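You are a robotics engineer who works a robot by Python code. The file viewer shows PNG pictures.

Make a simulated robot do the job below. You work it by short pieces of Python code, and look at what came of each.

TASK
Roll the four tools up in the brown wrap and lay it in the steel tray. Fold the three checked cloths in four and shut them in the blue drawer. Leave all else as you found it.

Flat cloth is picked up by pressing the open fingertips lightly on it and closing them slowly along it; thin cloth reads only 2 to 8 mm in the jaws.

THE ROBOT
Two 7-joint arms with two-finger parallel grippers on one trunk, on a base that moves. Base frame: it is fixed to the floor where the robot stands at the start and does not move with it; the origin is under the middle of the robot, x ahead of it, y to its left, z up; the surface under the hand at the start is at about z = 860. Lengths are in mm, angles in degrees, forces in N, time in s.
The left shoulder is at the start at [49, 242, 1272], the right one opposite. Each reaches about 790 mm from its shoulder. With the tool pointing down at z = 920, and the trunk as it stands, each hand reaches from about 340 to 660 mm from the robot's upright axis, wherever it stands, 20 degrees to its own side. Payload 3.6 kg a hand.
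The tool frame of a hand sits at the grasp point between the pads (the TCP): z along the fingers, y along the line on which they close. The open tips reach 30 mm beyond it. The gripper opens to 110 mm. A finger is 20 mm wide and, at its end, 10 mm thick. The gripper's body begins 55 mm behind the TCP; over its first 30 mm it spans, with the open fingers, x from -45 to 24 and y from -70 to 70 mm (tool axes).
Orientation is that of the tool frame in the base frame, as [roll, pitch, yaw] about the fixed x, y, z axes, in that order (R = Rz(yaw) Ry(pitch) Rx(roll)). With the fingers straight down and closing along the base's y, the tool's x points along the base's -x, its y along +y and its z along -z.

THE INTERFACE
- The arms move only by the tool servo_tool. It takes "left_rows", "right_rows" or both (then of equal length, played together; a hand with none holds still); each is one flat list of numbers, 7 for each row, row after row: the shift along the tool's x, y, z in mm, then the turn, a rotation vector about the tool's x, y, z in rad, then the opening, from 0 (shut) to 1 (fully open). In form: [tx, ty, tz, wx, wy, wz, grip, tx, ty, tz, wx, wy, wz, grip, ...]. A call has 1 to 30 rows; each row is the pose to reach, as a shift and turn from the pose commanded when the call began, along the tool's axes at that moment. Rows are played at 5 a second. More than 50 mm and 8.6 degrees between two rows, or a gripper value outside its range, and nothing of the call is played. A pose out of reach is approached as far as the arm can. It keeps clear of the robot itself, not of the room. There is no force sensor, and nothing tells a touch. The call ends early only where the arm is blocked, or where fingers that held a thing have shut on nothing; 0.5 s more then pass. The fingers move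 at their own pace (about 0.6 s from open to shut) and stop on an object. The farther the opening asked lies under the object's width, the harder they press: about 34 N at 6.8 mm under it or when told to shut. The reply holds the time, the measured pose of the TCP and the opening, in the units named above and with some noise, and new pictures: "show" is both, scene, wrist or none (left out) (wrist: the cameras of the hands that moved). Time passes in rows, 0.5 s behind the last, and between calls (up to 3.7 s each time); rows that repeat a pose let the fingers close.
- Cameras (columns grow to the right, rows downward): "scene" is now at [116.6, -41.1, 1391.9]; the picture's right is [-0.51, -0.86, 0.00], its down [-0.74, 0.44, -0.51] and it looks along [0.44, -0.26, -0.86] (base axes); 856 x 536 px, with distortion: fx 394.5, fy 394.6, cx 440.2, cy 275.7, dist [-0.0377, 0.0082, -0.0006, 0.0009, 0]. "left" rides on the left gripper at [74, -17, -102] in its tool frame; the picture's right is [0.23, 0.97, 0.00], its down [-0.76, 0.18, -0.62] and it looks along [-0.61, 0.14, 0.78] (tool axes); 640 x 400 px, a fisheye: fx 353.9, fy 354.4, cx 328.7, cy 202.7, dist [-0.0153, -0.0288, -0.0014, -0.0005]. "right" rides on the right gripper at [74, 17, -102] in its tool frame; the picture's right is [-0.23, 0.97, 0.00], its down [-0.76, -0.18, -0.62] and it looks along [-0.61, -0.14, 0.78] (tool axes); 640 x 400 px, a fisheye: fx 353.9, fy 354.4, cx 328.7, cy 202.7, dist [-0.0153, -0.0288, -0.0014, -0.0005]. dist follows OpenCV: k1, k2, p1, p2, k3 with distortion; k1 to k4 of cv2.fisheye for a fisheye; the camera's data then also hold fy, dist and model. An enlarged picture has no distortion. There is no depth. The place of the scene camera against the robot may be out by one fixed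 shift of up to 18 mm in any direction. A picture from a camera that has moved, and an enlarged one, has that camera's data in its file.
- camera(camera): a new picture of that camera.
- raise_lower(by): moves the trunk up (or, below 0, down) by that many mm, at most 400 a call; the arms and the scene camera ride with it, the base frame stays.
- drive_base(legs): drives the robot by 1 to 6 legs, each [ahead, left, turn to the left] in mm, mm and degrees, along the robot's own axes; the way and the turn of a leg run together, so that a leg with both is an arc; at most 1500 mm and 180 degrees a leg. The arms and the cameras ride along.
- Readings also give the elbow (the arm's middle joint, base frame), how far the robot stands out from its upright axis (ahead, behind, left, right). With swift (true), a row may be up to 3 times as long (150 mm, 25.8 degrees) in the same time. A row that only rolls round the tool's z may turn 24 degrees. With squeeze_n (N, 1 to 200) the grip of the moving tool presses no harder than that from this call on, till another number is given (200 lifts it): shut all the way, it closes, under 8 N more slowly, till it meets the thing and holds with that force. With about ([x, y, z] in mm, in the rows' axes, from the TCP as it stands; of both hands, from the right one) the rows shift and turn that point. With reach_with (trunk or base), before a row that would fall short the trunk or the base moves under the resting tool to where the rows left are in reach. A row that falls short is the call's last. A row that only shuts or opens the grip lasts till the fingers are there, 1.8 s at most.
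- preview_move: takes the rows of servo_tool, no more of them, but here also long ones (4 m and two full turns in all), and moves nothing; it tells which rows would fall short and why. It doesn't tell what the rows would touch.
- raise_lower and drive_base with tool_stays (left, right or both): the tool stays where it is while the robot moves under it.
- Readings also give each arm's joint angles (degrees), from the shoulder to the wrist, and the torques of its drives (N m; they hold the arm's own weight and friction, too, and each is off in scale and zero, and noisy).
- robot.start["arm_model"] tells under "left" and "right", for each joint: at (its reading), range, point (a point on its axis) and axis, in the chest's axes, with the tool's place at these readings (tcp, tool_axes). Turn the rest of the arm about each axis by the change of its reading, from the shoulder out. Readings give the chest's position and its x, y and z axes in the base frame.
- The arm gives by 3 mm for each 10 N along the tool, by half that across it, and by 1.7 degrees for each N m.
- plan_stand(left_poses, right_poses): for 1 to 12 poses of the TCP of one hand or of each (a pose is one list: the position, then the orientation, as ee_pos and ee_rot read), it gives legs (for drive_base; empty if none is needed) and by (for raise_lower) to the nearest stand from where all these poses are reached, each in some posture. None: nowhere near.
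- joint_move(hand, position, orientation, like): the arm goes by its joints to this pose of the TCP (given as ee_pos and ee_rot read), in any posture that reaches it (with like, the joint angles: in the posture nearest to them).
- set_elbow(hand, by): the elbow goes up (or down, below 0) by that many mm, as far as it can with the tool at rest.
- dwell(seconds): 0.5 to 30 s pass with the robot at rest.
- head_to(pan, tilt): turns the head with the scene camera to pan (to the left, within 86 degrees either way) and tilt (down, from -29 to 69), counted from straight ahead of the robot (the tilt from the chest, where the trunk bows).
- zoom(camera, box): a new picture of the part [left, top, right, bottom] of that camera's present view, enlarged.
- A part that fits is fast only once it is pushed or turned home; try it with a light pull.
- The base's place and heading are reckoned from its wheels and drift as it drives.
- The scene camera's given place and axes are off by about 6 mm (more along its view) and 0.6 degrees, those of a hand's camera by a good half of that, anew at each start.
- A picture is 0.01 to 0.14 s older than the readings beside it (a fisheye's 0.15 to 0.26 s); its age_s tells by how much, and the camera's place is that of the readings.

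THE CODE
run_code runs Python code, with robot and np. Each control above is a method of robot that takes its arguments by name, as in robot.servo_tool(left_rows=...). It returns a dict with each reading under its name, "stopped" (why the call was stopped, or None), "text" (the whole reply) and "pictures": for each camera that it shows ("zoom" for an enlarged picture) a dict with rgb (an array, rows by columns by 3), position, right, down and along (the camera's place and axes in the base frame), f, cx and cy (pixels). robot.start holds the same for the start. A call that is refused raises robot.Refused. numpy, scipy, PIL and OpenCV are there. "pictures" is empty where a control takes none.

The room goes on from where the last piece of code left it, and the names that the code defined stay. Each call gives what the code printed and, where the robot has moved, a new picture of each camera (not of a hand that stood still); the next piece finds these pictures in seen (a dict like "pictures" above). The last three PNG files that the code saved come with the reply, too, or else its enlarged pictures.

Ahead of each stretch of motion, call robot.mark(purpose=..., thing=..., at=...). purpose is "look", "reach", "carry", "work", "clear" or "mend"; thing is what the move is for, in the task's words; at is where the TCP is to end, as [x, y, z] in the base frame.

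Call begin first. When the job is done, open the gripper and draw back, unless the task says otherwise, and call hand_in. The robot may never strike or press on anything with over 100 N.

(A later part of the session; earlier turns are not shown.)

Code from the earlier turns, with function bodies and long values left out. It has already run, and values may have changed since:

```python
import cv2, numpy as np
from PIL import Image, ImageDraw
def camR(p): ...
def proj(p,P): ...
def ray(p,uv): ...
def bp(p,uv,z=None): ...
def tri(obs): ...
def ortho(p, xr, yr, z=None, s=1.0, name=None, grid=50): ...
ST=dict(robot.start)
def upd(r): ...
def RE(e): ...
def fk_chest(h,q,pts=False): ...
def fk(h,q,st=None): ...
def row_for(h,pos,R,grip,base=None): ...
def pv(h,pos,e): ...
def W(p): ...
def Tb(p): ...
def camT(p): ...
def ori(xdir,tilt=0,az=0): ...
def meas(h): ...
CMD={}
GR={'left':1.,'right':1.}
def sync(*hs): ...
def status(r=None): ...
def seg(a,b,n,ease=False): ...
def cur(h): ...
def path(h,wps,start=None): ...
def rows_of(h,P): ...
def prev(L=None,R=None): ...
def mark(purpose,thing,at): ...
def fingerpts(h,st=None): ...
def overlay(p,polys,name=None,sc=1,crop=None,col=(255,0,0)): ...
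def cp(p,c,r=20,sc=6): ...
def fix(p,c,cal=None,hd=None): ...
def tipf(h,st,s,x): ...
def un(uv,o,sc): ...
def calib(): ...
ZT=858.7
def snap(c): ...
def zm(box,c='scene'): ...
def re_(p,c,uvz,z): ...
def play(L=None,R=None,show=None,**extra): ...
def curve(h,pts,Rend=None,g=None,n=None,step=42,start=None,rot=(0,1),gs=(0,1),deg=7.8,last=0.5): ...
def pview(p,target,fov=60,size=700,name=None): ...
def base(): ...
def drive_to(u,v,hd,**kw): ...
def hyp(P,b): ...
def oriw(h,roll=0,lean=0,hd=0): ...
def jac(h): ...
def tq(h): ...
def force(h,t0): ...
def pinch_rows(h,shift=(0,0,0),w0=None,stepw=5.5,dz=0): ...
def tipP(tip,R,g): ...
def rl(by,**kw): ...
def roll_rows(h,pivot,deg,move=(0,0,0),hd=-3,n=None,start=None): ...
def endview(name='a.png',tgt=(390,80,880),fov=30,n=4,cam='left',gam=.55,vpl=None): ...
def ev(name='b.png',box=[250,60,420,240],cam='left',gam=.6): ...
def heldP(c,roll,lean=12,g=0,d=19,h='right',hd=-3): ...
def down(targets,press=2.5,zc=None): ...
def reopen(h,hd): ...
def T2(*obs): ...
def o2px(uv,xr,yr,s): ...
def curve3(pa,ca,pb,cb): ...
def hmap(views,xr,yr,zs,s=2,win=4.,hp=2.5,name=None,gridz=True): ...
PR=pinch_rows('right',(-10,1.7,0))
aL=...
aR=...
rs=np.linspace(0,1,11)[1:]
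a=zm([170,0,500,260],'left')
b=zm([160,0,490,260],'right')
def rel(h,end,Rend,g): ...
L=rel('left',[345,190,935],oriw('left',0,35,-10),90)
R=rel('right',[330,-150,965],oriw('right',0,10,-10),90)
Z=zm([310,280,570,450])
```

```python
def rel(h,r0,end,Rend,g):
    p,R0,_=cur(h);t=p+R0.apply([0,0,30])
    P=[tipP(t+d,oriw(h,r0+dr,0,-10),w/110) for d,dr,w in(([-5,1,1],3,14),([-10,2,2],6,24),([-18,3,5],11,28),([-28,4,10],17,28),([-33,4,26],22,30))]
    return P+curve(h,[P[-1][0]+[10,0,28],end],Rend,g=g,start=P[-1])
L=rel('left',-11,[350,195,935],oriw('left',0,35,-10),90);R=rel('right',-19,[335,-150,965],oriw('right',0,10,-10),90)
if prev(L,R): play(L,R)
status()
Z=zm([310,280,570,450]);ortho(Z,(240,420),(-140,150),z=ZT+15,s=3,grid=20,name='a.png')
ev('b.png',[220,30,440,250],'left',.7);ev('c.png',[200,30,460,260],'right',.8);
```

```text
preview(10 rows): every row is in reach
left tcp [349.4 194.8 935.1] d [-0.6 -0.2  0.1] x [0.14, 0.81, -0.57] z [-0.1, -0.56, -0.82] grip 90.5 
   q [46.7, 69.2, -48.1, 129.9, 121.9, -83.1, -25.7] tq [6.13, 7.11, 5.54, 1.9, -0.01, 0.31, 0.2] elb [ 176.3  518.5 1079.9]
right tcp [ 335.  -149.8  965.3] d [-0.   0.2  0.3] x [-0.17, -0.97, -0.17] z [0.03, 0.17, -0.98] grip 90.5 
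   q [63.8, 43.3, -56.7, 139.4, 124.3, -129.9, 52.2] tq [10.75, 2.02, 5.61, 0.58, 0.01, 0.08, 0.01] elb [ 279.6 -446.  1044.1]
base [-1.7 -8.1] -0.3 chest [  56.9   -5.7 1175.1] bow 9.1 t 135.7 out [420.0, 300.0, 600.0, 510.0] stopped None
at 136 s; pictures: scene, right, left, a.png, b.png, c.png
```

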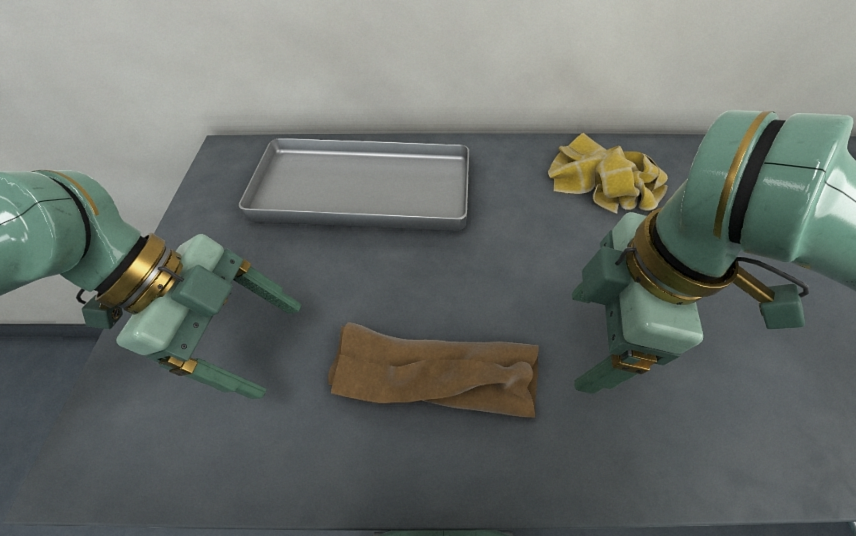

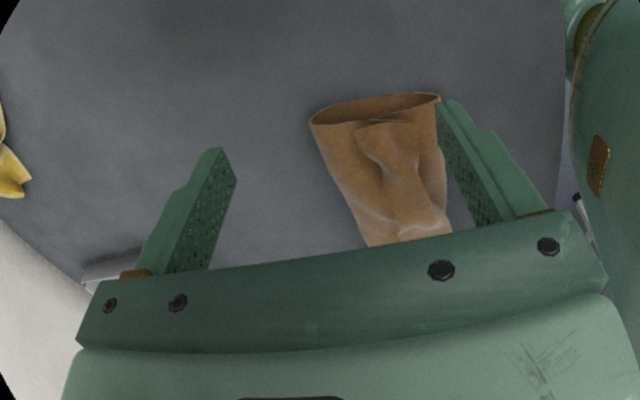

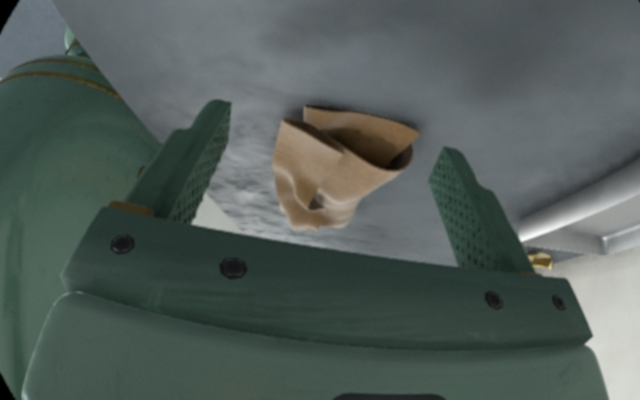

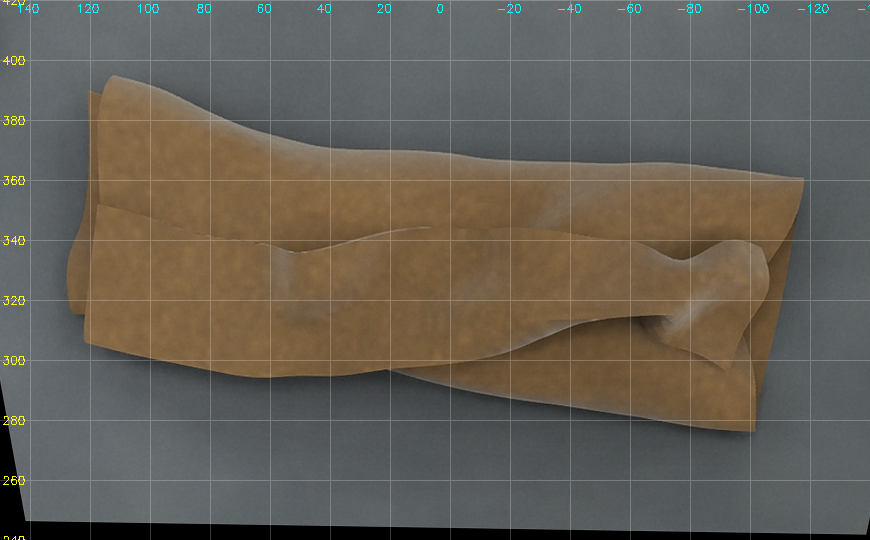

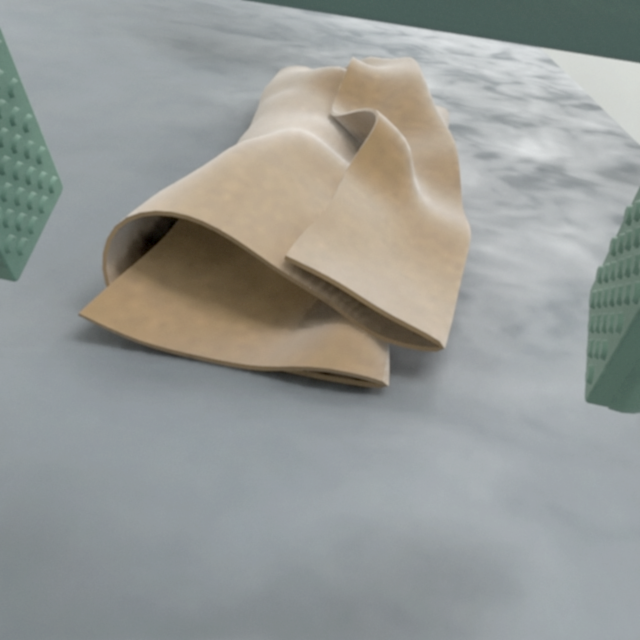

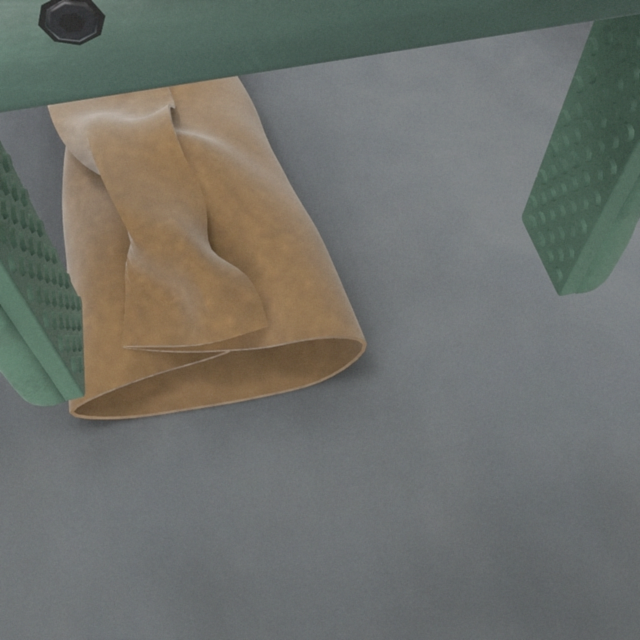

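```python
mark('mend','the doubled hem of the brown wrap',[335,-85,935])
drive_to(-65,0,-1,tool_stays='both');status()
Z=zm([330,270,560,400]);Image.fromarray(Z['rgb']).save('a.png')
a=zm([240,90,440,250],'left');Image.fromarray((255*(a['rgb']/255)**.8).astype(np.uint8)).save('b.png')
b=zm([290,80,470,250],'right');Image.fromarray(b['rgb']).save('c.png')
```

```text
left tcp [349.4 194.9 934.9] d [0. 0. 0.] x [0.15, 0.8, -0.58] z [-0.1, -0.57, -0.82] grip 90.5 
   q [53.4, 60.4, -49.8, 117.1, 125.0, -90.5, -26.2] tq [8.61, 6.62, 6.25, 2.4, 0.0, 0.39, 0.22] elb [ 159.7  500.1 1059.9]
right tcp [ 335.2 -149.6  965.4] d [0. 0. 0.] x [-0.17, -0.97, -0.17] z [0.03, 0.17, -0.99] grip 90.5 
   q [64.4, 39.8, -53.5, 125.4, 124.4, -132.0, 41.4] tq [11.93, 2.29, 6.42, 1.17, -0.04, 0.08, 0.06] elb [ 222.5 -427.3 1040.9]
base [-62.5   3.9] -1.4 chest [  -6.4    2.4 1174.5] bow 9.1 t 137.5 out [480.0, 300.0, 580.0, 500.0] stopped None
at 138 s; pictures: scene, a.png, b.png, c.png
```

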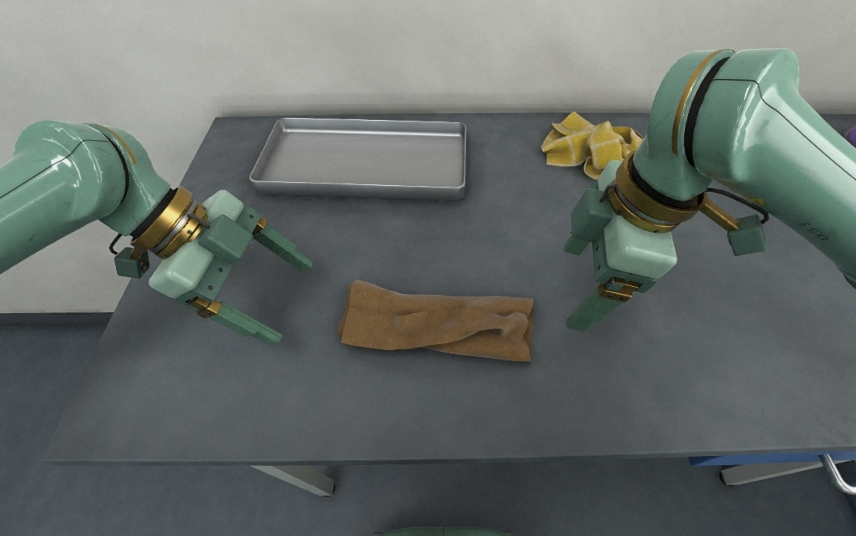

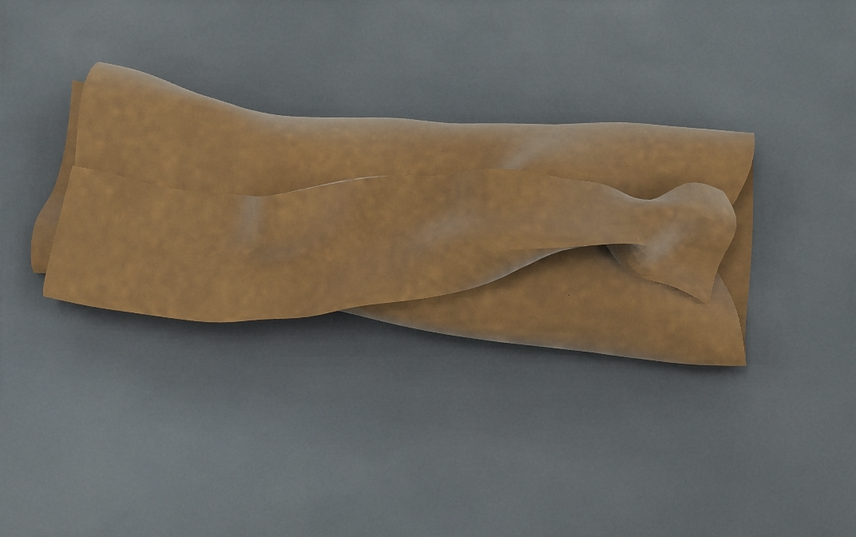

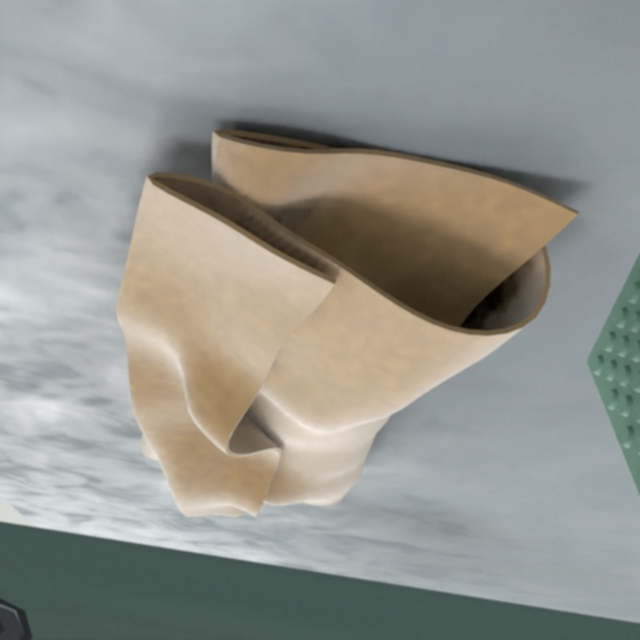

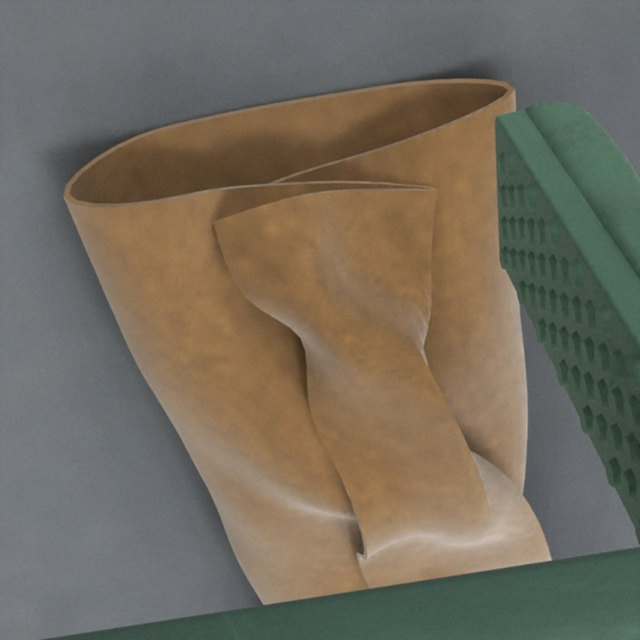

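```python
se=[(72,166),(130,177),(200,190),(265,196),(320,185),(380,177),(450,172),(510,169),(560,175),(610,186),(650,199),(690,183),(725,195),(736,215)]
print(curve3(a,[(333,285),(290,340),(255,400),(237,430),(230,447),(250,452),(278,450),(272,480)],Z,se))
print(curve3(b,[(215,222),(232,275),(255,305),(303,340),(312,420),(340,490),(358,550)],Z,se))
print('right fold corner',T2((Z,(710,303)),(b,(436,188))),'left fold corner',T2((Z,(43,295)),(a,(149,178))))
fe=[(43,295),(130,310),(215,321),(300,316),(400,302),(470,290),(520,270),(560,252),(600,244),(640,244)]
print(curve3(b,[(423,350),(450,415),(473,460),(487,510)],Z,fe))
print(curve3(a,[(135,240),(118,315),(130,400)],Z,fe))
```

```text
[[ 350.7   59.1  860.     4.8]
 [ 341.    49.2  873.     0.1]
 [ 333.5   42.1  888.8    0.2]
 [ 329.6   38.5  896.8    0. ]
 [ 328.1   34.8  900.8    0.1]
 [ 332.7   17.4  896.8    0.2]
 [ 339.8  -10.1  887.5    0.2]
 [ 335.9 -103.9  874.5    0. ]]
[[ 333.5 -103.3  877.8    0.4]
 [ 333.6  -94.9  884.     0.1]
 [ 330.9  -91.6  890.5    0.1]
 [ 323.6  -90.3  902.2    0. ]
 [ 329.1  -61.5  895.2    0.1]
 [ 328.4  -46.9  903.     0.2]
 [ 329.6  -29.7  906.5    0.2]]
right fold corner ([294.2, -92.8, 877.8], np.float64(1.0)) left fold corner ([309.3, 122.4, 869.5], np.float64(1.4))
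[[304.2 -70.3 894.2  12.8]
 [303.  -62.4 905.2   0. ]
 [301.  -23.3 886.2   0. ]
 [300.9  21.3 868.2   0. ]]
[[301.7  82.7 865.2   0.1]
 [295.3  56.  874.5   0.2]
 [294.6  13.3 884.2   0.2]]
at 138 s; pictures: none, as the robot has not moved
```

```python
mark('mend','the doubled hem of the brown wrap: take its edge',[345,-80,945])
eL=tipP((338,36,918),oriw('left',25,0,-5),26/110);eR=tipP((335,-80,916),oriw('right',25,0,-5),26/110)
L=curve('left',[[356,130,965],eL[0]+[5,10,10],eL[0]],eL[1],g=26,gs=(0,.7))
R=curve('right',[eR[0]+[3,-15,15],eR[0]],eR[1],g=26,gs=(0,.7),n=len(L))
if prev(L,R): play(L,R)
status()
a2=zm([220,30,450,240],'left');b2=zm([205,30,435,240],'right')
Image.fromarray(np.hstack([a2['rgb'],b2['rgb']])).save('b.png')
```

```text
preview(6 rows): every row is in reach
left tcp [351.3  34.9 945.1] d [ 0.7  0.  -0.1] x [0.09, 1.0, 0.01] z [-0.42, 0.04, -0.91] grip 48.5 
   q [89.8, 16.3, -87.4, 89.2, 146.9, -122.7, 23.5] tq [13.99, 0.35, 6.56, 0.71, 0.09, -0.02, 0.2] elb [ 324.   295.2 1122.9]
right tcp [347.9 -81.4 943.2] d [ 0.2 -0.3  0. ] x [-0.09, -1.0, 0.0] z [-0.42, 0.03, -0.9] grip 42.5 
   q [79.1, 22.3, -73.6, 94.6, 147.6, -135.5, 38.3] tq [16.11, 0.55, 7.01, 0.66, 0.37, 0.15, -0.01] elb [ 289.9 -339.  1077.1]
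base [-62.4   3.8] -1.4 chest [  -6.     2.1 1174.3] bow 9.2 t 139.2 out [560.0, 300.0, 360.0, 400.0] stopped None
at 140 s; pictures: scene, right, left, b.png
```

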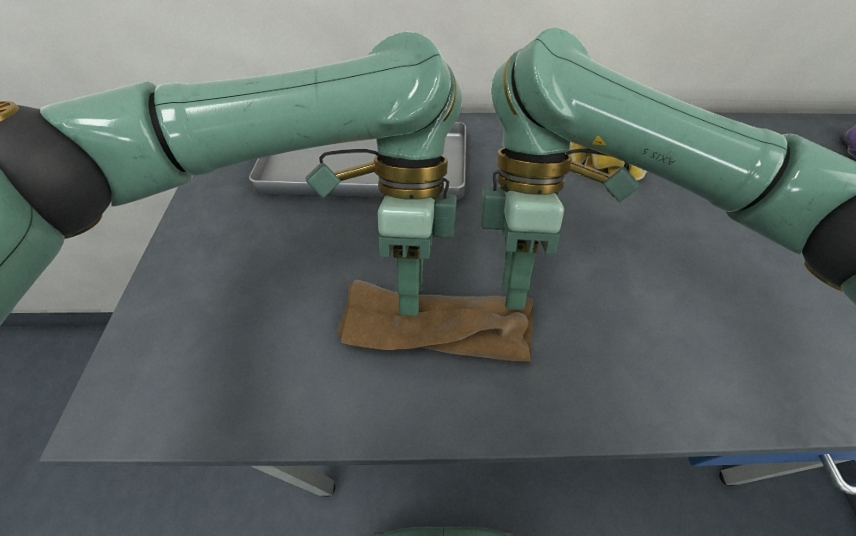

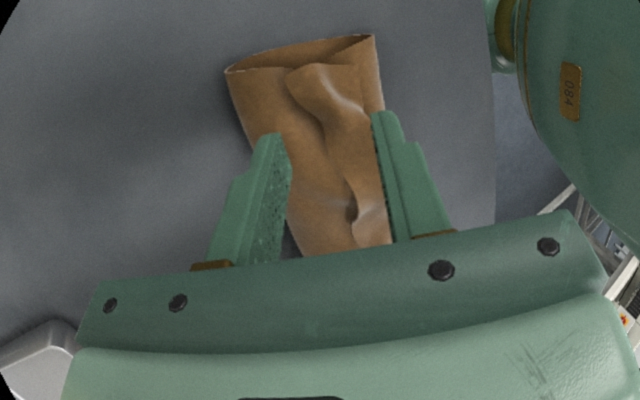

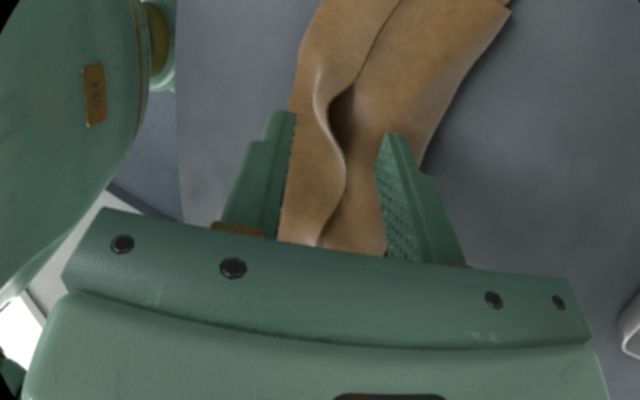

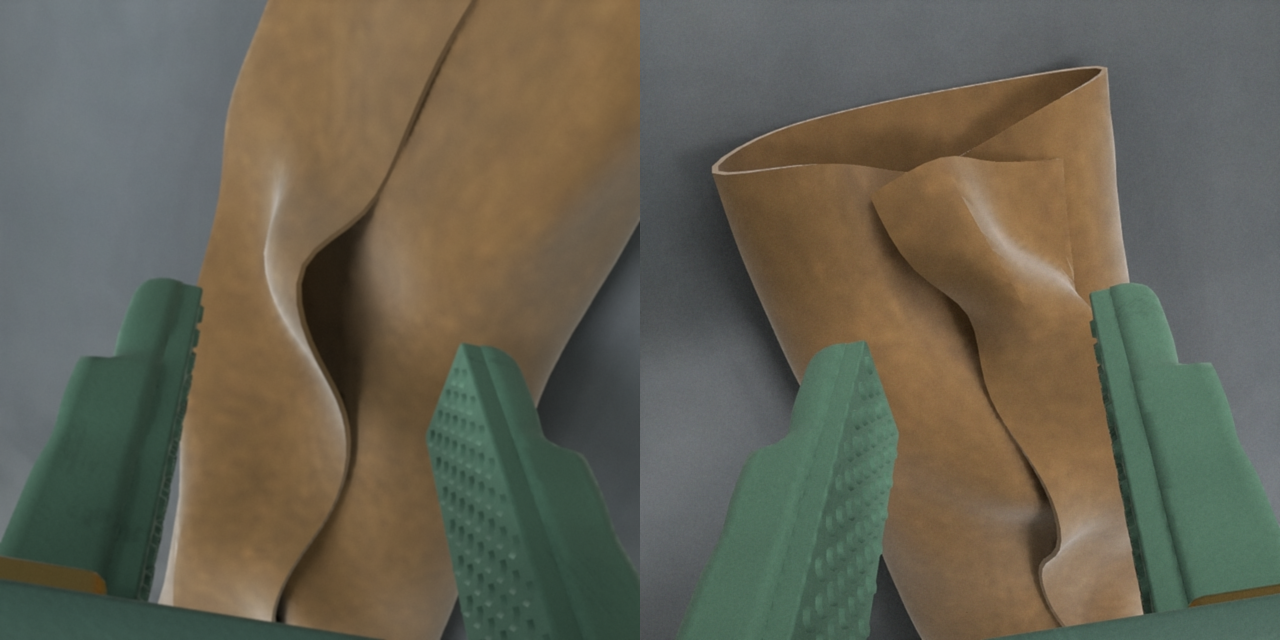

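```python
ea=[(333,285),(290,340),(255,400),(237,430),(230,447),(250,452),(278,450),(272,480),(258,515)]
print(curve3(a2,[(440,60),(378,195),(335,235),(303,270),(305,330),(335,390),(348,460),(320,535)],a,ea))
eb=[(215,222),(232,275),(255,305),(303,340),(312,420),(340,490),(358,550)]
print(curve3(b2,[(873-640,203),(905-640,262),(960-640,300),(976-640,340),(990-640,405),(1030-640,460),(1056-640,530)],b,eb))
print(T2((b2,(873-640,203)),(b,(215,222))))
```

```text
[[340.3  84.  891.8   0.2]
 [341.9  67.5 916.    0. ]
 [330.9  54.6 901.2   0. ]
 [327.3  48.1 905.    7.4]
 [327.9  35.  900.8   0.5]
 [330.6  15.  883.    0.1]
 [340.2   6.4 894.5   0. ]
 [328.  -40.9 862.8   0. ]]
[[ 334.1 -101.1  874.8    0.4]
 [ 333.8  -90.   880.8    0.1]
 [ 327.6  -80.5  887.2    0.1]
 [ 326.7  -69.6  885.     0.1]
 [ 329.8  -56.2  888.8    0.1]
 [ 328.8  -46.8  900.5    0.3]
 [ 329.7  -29.4  904.8    0.1]]
([334.0, -101.0, 874.7], np.float64(0.0))
at 140 s; pictures: none, as the robot has not moved
```

```python
RL=oriw('left',25,0,-5);RR=oriw('right',25,0,-5)
L=[tipP(t,RL,24/110) for t in((335,38,910),(331,39,902),(327,39,897),(325,39,896))]
R=[tipP(t,RR,24/110) for t in((336,-80,903),(333,-80,892),(328,-80,885),(325,-80,882))]
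play(L,R)
for h in GR: print(h,meas(h)[0]-CMD[h][0],ST[h+'_grip_width'])
play(pinch_rows('left',(2,0,0)),pinch_rows('right',(2,0,0)));status()
a2=zm([220,30,450,240],'left');b2=zm([205,30,435,240],'right')
Image.fromarray(np.hstack([a2['rgb'],b2['rgb']])).save('b.png')
```

```text
left [ 0.7 -0.6  0.2] 24.5
right [ 0.1 -0.5  0.5] 24.5
left tcp [340.5  37.4 923.1] d [ 0.8 -0.5 -0.1] x [0.09, 1.0, 0.0] z [-0.42, 0.04, -0.9] grip 2.0 
   q [86.7, 17.3, -87.6, 91.5, 143.0, -120.3, 22.9] tq [13.62, 0.86, 6.75, 0.86, 0.0, -0.03, 0.24] elb [ 320.3  301.3 1107. ]
right tcp [339.4 -82.1 909.5] d [-0.2 -1.   0.3] x [-0.09, -1.0, -0.0] z [-0.42, 0.04, -0.91] grip 0.0 
   q [73.7, 22.7, -72.8, 95.6, 140.8, -133.3, 35.6] tq [14.86, 0.23, 6.94, 0.98, 0.38, 0.16, 0.09] elb [ 279.3 -341.6 1050.9]
base [-62.4   3.8] -1.4 chest [  -5.6    1.9 1174.4] bow 9.2 t 148.1 out [550.0, 300.0, 360.0, 410.0] stopped None
at 148 s; pictures: scene, right, left, b.png
```

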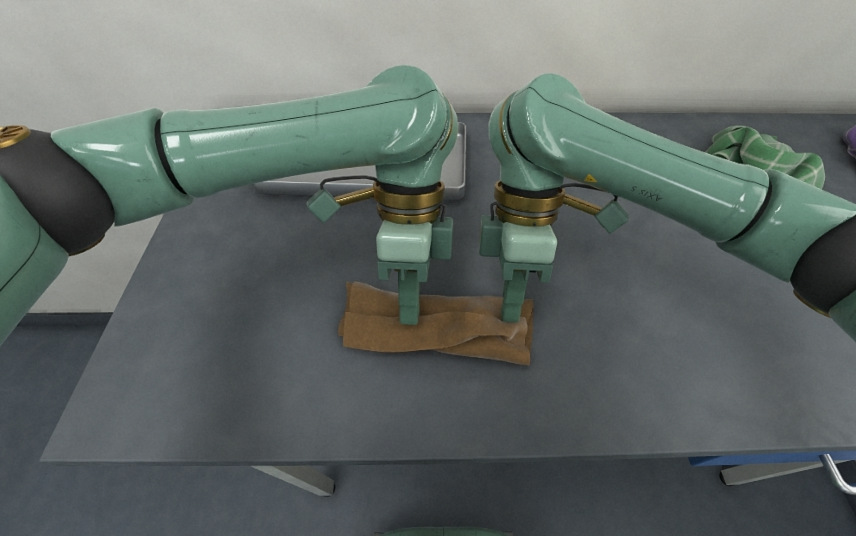

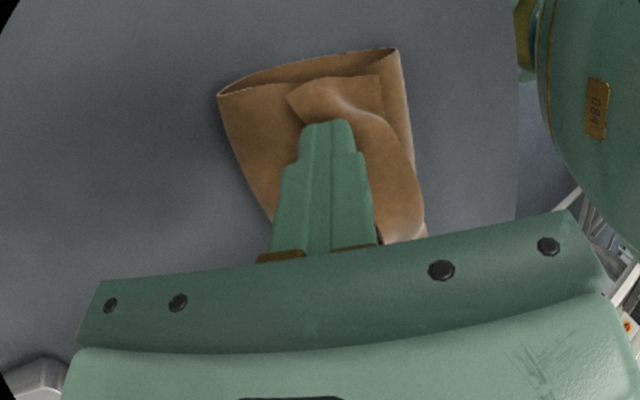

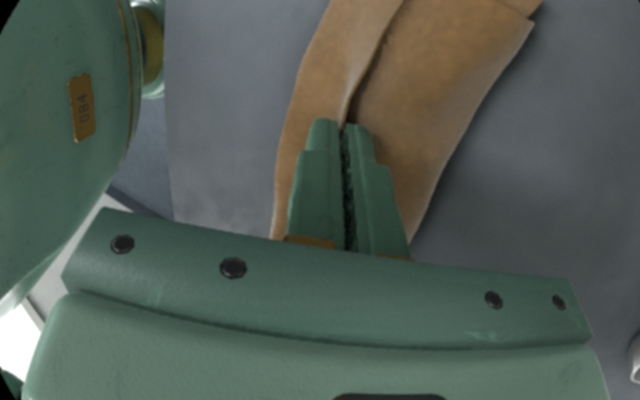

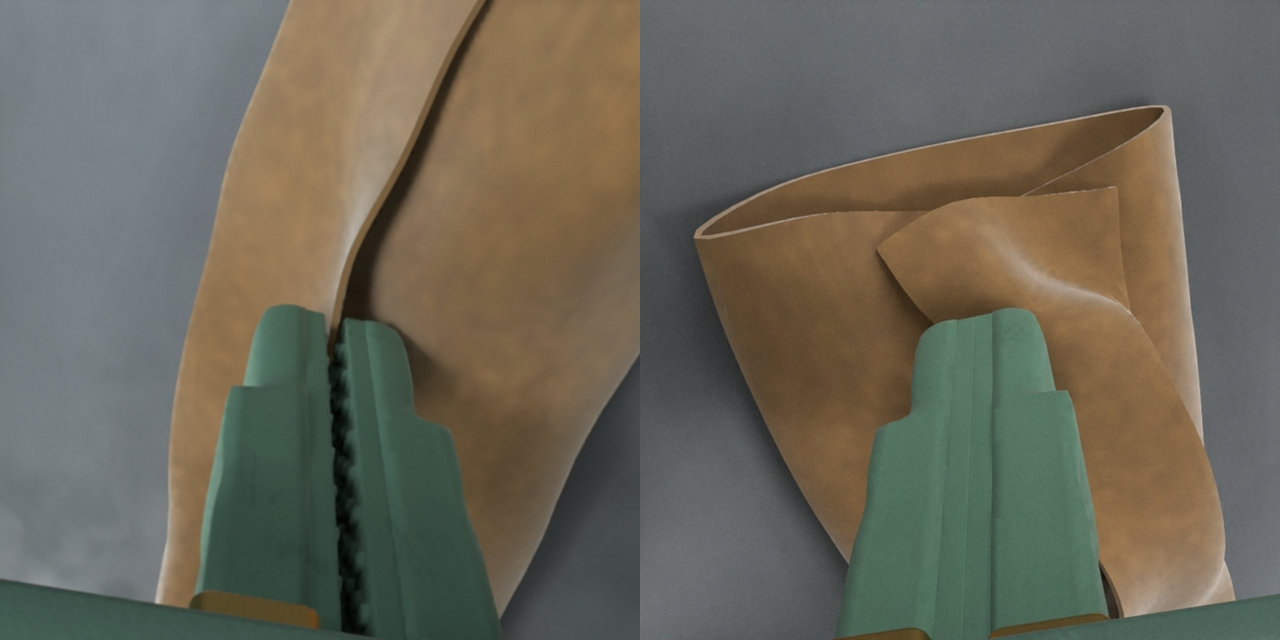

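```python
mark('mend','the doubled hem of the brown wrap: unfold it',[295,42,955])
L=[cur('left')]+[tipP(t,oriw('left',r,0,-5),0) for t,r in(((326,39,904),22),((320,39,913),17),((311,40,921),11),((301,41,926),5),((292,42,927),0))]
R=[tipP(t,oriw('right',r,0,-5),g/110) for t,r,g in(((331,-80,893),25,0),((334,-80,908),22,20),((330,-78,921),17,32),((321,-75,931),11,40),((311,-72,936),5,40),((303,-70,938),0,40))]
if prev(L,R): play(L,R)
status()
a2=zm([220,10,470,240],'left');b2=zm([205,10,455,240],'right')
Image.fromarray(np.hstack([a2['rgb'],b2['rgb']])).save('b.png')
Z=zm([330,270,560,400]);Image.fromarray(Z['rgb']).save('a.png')
```

```text
preview(6 rows): every row is in reach
left tcp [292.3  41.6 956.7] d [ 0.3 -0.4 -0.3] x [0.08, 1.0, -0.0] z [-0.0, 0.0, -1.0] grip 2.0 
   q [91.2, 22.7, -87.3, 122.5, 121.8, -114.7, 43.9] tq [11.46, 1.42, 6.27, 0.12, -0.18, -0.13, 0.2] elb [ 317.4  329.7 1132.1]
right tcp [303.4 -70.  967.3] d [ 0.4 -0.  -0.7] x [-0.09, -1.0, -0.0] z [-0.0, 0.0, -1.0] grip 39.8 
   q [82.0, 24.8, -75.4, 122.4, 128.2, -131.1, 56.0] tq [13.71, -0.17, 6.74, -0.37, 0.14, -0.09, 0.06] elb [ 289.1 -352.5 1092. ]
base [-62.3   3.8] -1.4 chest [  -5.5    1.9 1174.7] bow 9.2 t 149.8 out [440.0, 300.0, 390.0, 410.0] stopped None
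at 151 s; pictures: scene, right, left, b.png, a.png
```

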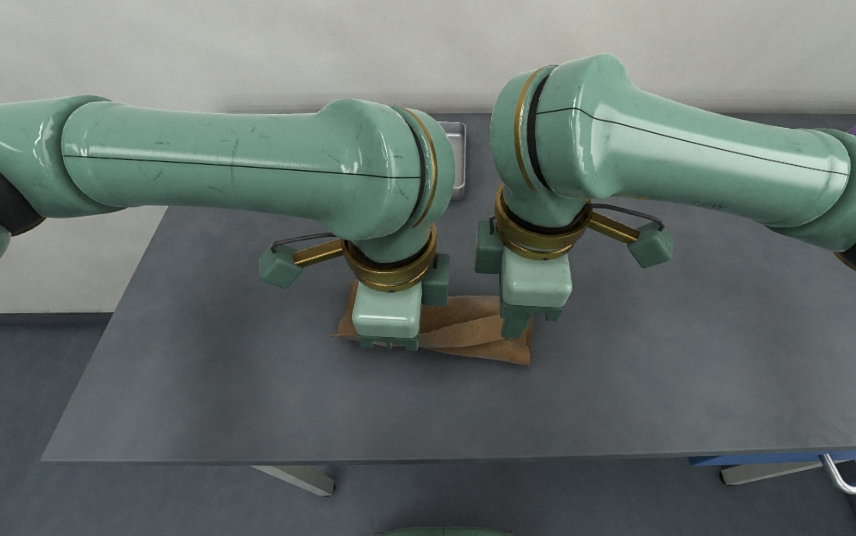

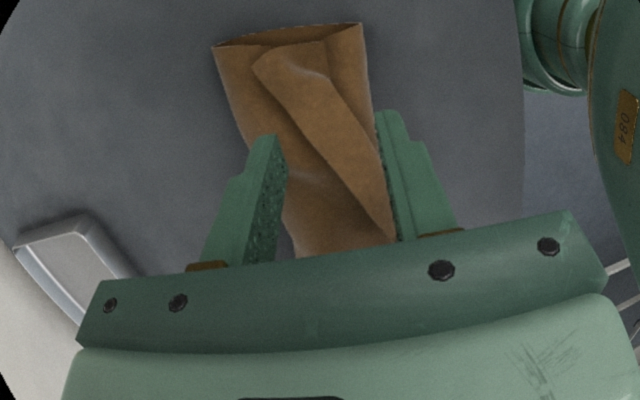

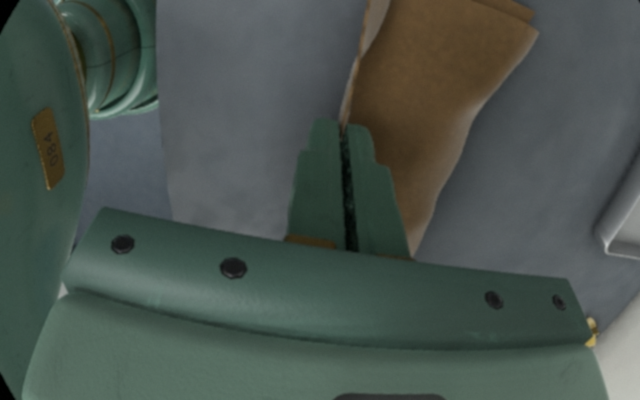

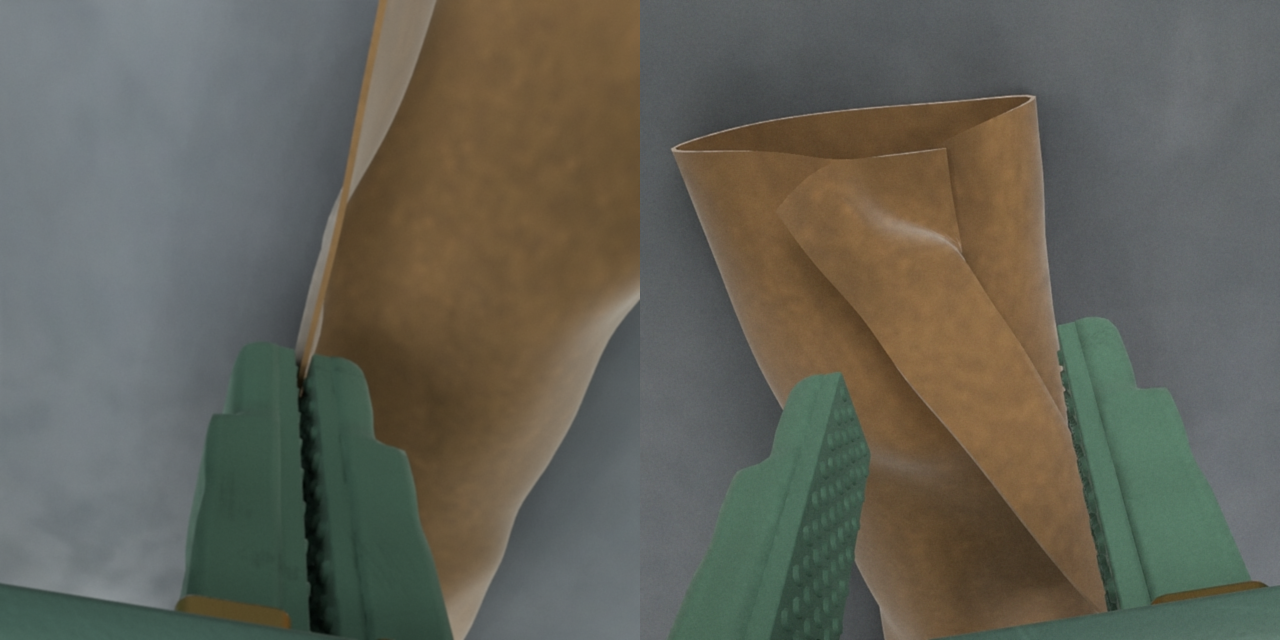

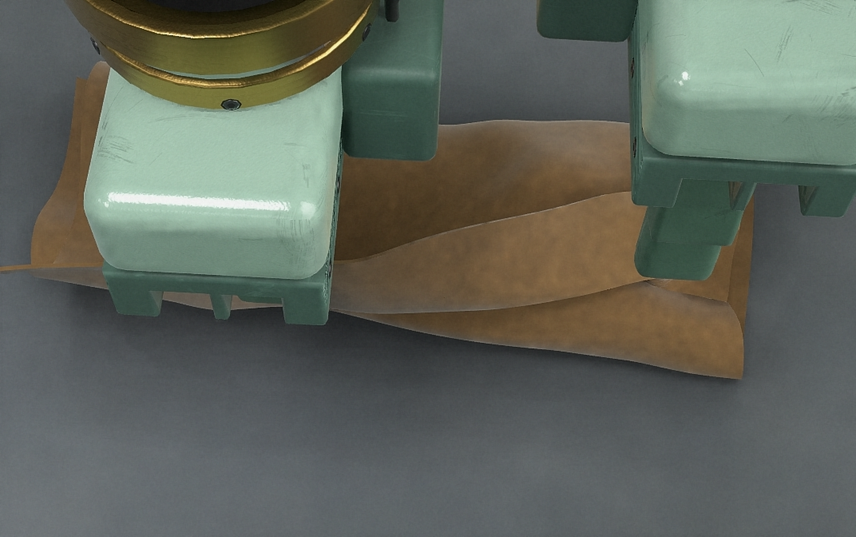

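```python
L=[tipP(t,oriw('left',r,0,-5),0) for t,r in(((283,43,924),-4),((275,44,918),-8),((268,44.5,910),-12))]
if prev(L=L): play(L=L)
b2=zm([205,10,455,240],'right');Image.fromarray(b2['rgb']).save('b.png')
Z=zm([330,270,560,400]);Image.fromarray(Z['rgb']).save('a.png')
```

```text
preview(3 rows): every row is in reach
at 152 s; pictures: scene, left, b.png, a.png
```

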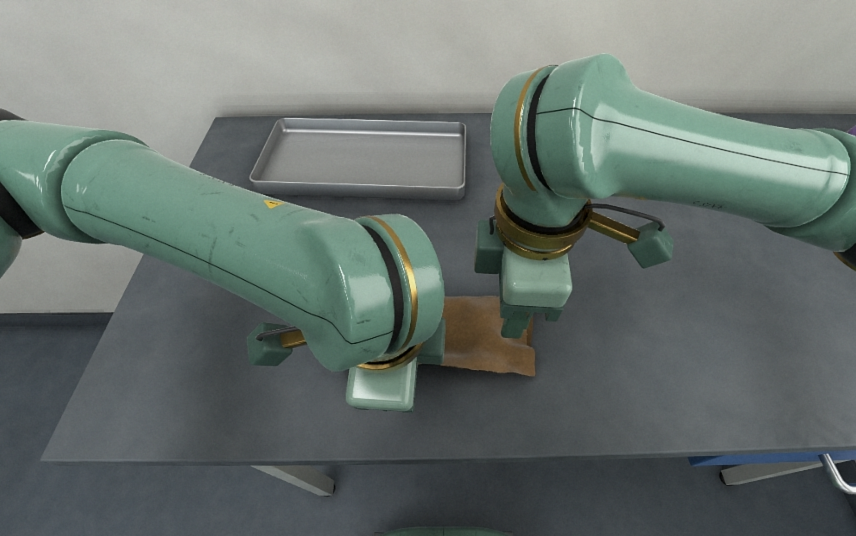

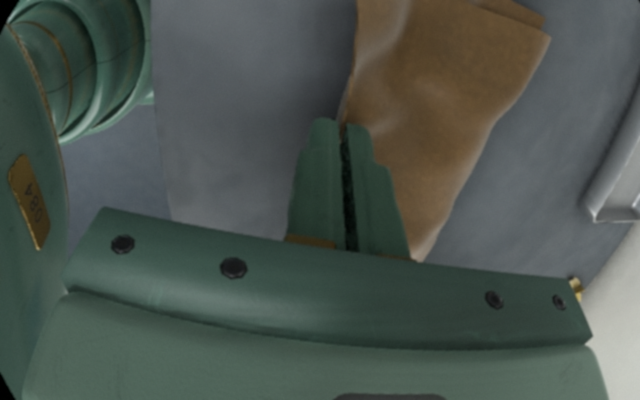

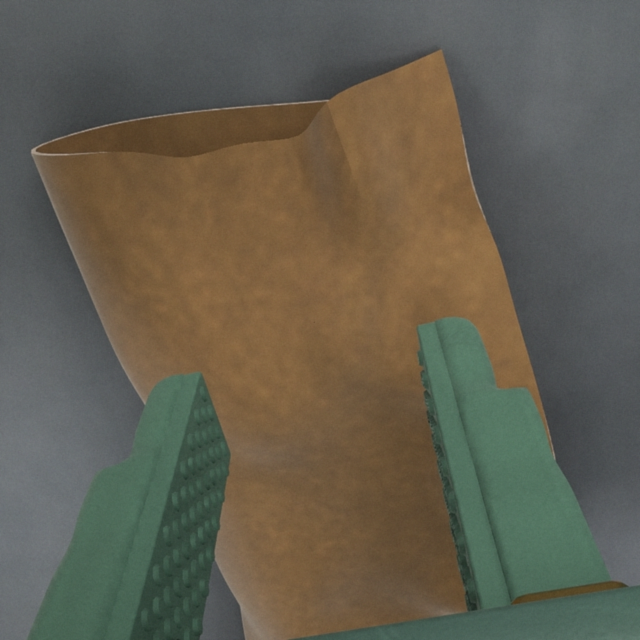

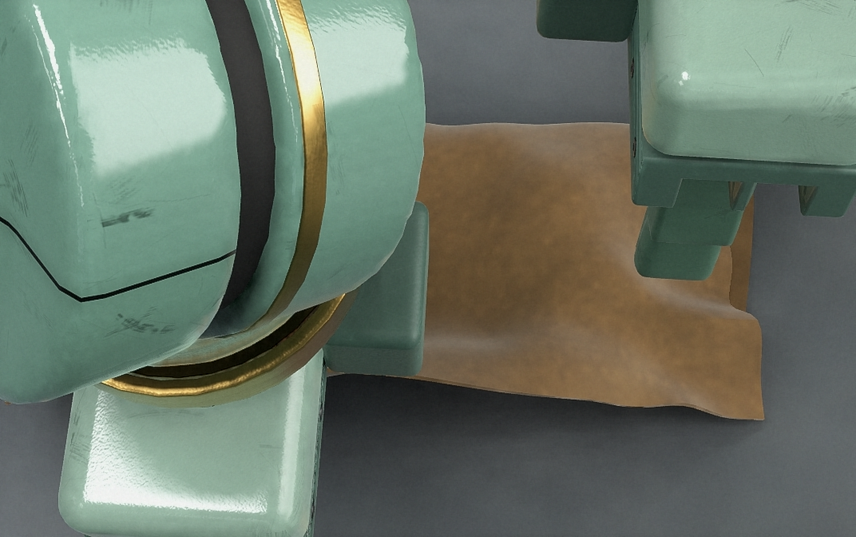

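```python
mark('work','the brown wrap: draw its end down behind the roll',[262,45,900])
L=[tipP(t,oriw('left',r,0,-5),0) for t,r in(((262,45,900),-14),((259,45,889),-16),((261,45,878),-18),((266,44.5,870),-18))]
R=curve('right',[[330,-230,985]],oriw('right',0,10,-5),g=60,n=4)
if prev(L,R): play(L,R)
print(meas('left')[0]-CMD['left'][0])
mark('clear','the end of the brown wrap',[327,30,950])
t=np.array([266,44.5,870])
L=[tipP(t+d,oriw('left',r,0,-5),w/110) for d,r,w in(([-5,0,2],-18,14),([-9,0,5],-17,20),([-15,0,18],-14,24),([-16,0,38],-8,34))]
e=tipP((327,8,925),oriw('left',0,0,-7),98/110)
L+=curve('left',[[275,35,962],e[0]],e[1],g=98,start=L[-1])
if prev(L=L): play(L=L)
status()
Z=zm([320,260,570,410]);ortho(Z,(230,410),(-140,150),z=ZT+12,s=3,grid=20,name='a.png')
a2=zm([150,0,520,260],'left');Image.fromarray(a2['rgb']).save('b.png')
```

```text
preview(5 rows): every row is in reach
[-0.2 -0.9  0.7]
preview(7 rows): every row is in reach
left tcp [327.3   7.6 955.7] d [ 0.3 -0.4  0.7] x [0.12, 0.99, -0.0] z [-0.01, -0.0, -1.0] grip 98.0 
   q [90.6, 16.5, -85.8, 110.9, 121.7, -115.8, 36.7] tq [12.4, 1.93, 6.91, 0.38, -0.32, -0.05, 0.28] elb [ 324.5  297.2 1127. ]
right tcp [ 330.2 -230.6  984.5] d [ 0.2 -0.6 -0.5] x [-0.08, -0.98, -0.17] z [0.02, 0.17, -0.98] grip 60.8 
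   q [65.5, 56.1, -49.9, 127.3, 129.4, -124.9, 21.8] tq [11.42, 4.29, 6.55, 0.26, 0.14, 0.05, 0.12] elb [ 173.3 -490.1 1080.1]
base [-62.4   3.8] -1.4 chest [  -5.7    1.7 1174. ] bow 9.2 t 155.6 out [460.0, 300.0, 350.0, 560.0] stopped None
at 156 s; pictures: scene, right, left, a.png, b.png
```

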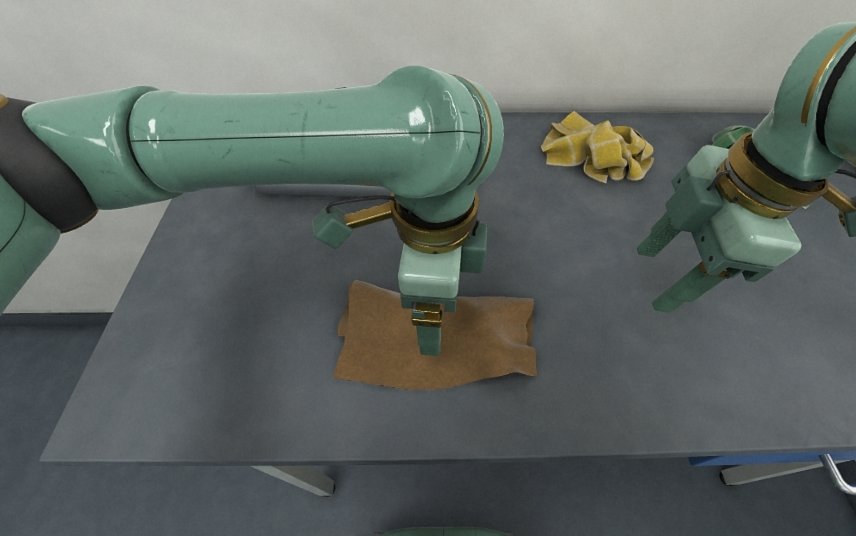

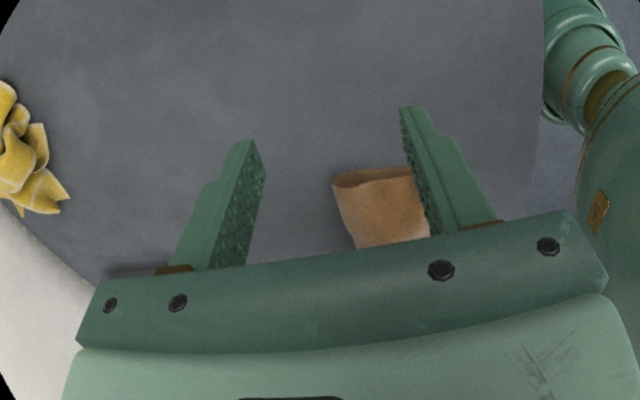

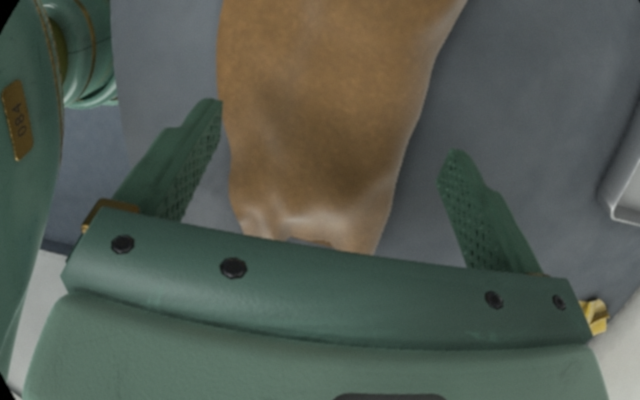

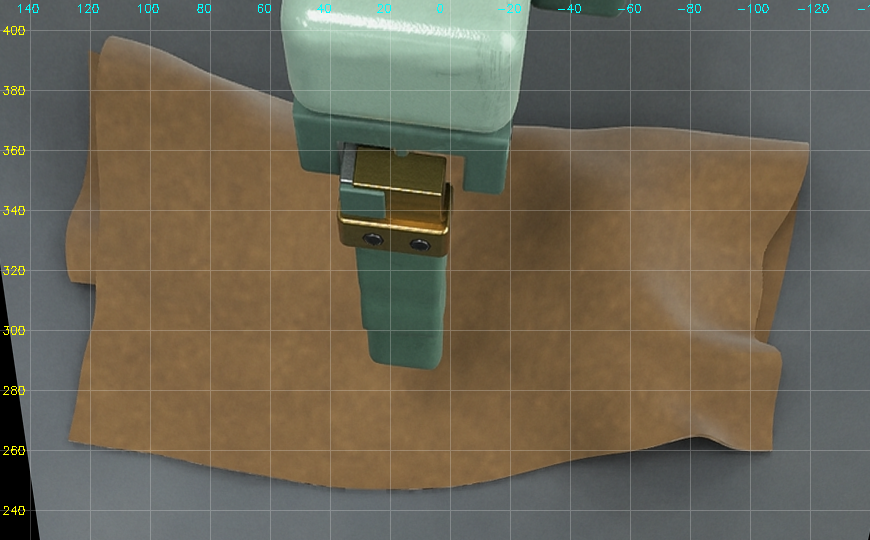

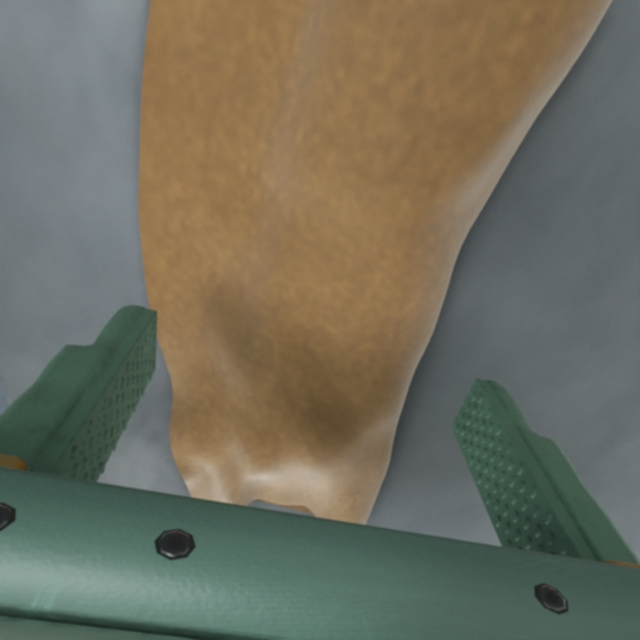

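```python
mark('reach','the rolled brown wrap',[330,8,896])
RL=oriw('left',0,0,-7)
L=[tipP((330,8,z),RL,w/110) for z,w in((908,97),(892,96),(878,95),(866,94))]
play(L=L);print(meas('left')[0]-CMD['left'][0])
L=[tipP((330,8,866),RL,w/110) for w in(86,78,70,62,54,44,20,0,0,0)]
play(L=L,squeeze_n=28);print(ST['left_grip_width'],meas('left')[0]-CMD['left'][0])
mark('carry','the rolled brown wrap, to the steel tray',[330,8,915])
play(L=[tipP((330,8,z),RL,0) for z in(869,873,878,884,884)]);status()
a2=zm([190,0,480,260],'left');Image.fromarray(a2['rgb']).save('b.png')
Z=zm([320,260,570,410]);Image.fromarray(Z['rgb']).save('a.png')
ev('c.png',[290,130,470,260],'right',.8);
```

```text
[1.4 0.3 0.6]
26.8 [0.5 0.2 3.2]
left tcp [331.2   7.7 914.3] d [ 1.2 -0.3  0.3] x [0.12, 0.99, -0.0] z [0.0, -0.0, -1.0] grip 25.8 
   q [84.7, 16.5, -87.1, 109.1, 114.2, -114.2, 34.1] tq [13.29, 0.07, 7.25, 0.9, -0.21, -0.1, 0.2] elb [ 318.1  296.5 1095.1]
right tcp [ 330.4 -230.6  984.6] d [ 0.4 -0.6 -0.4] x [-0.08, -0.98, -0.17] z [0.02, 0.17, -0.98] grip 60.8 
   q [65.6, 56.1, -49.9, 127.3, 129.5, -124.9, 21.8] tq [10.47, 4.09, 6.56, -0.2, 0.11, 0.05, 0.05] elb [ 173. -491. 1080.]
base [-62.4   3.8] -1.4 chest [  -5.3    1.6 1173.7] bow 9.2 t 163.1 out [460.0, 300.0, 350.0, 560.0] stopped None
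at 163 s; pictures: scene, left, b.png, a.png, c.png
```

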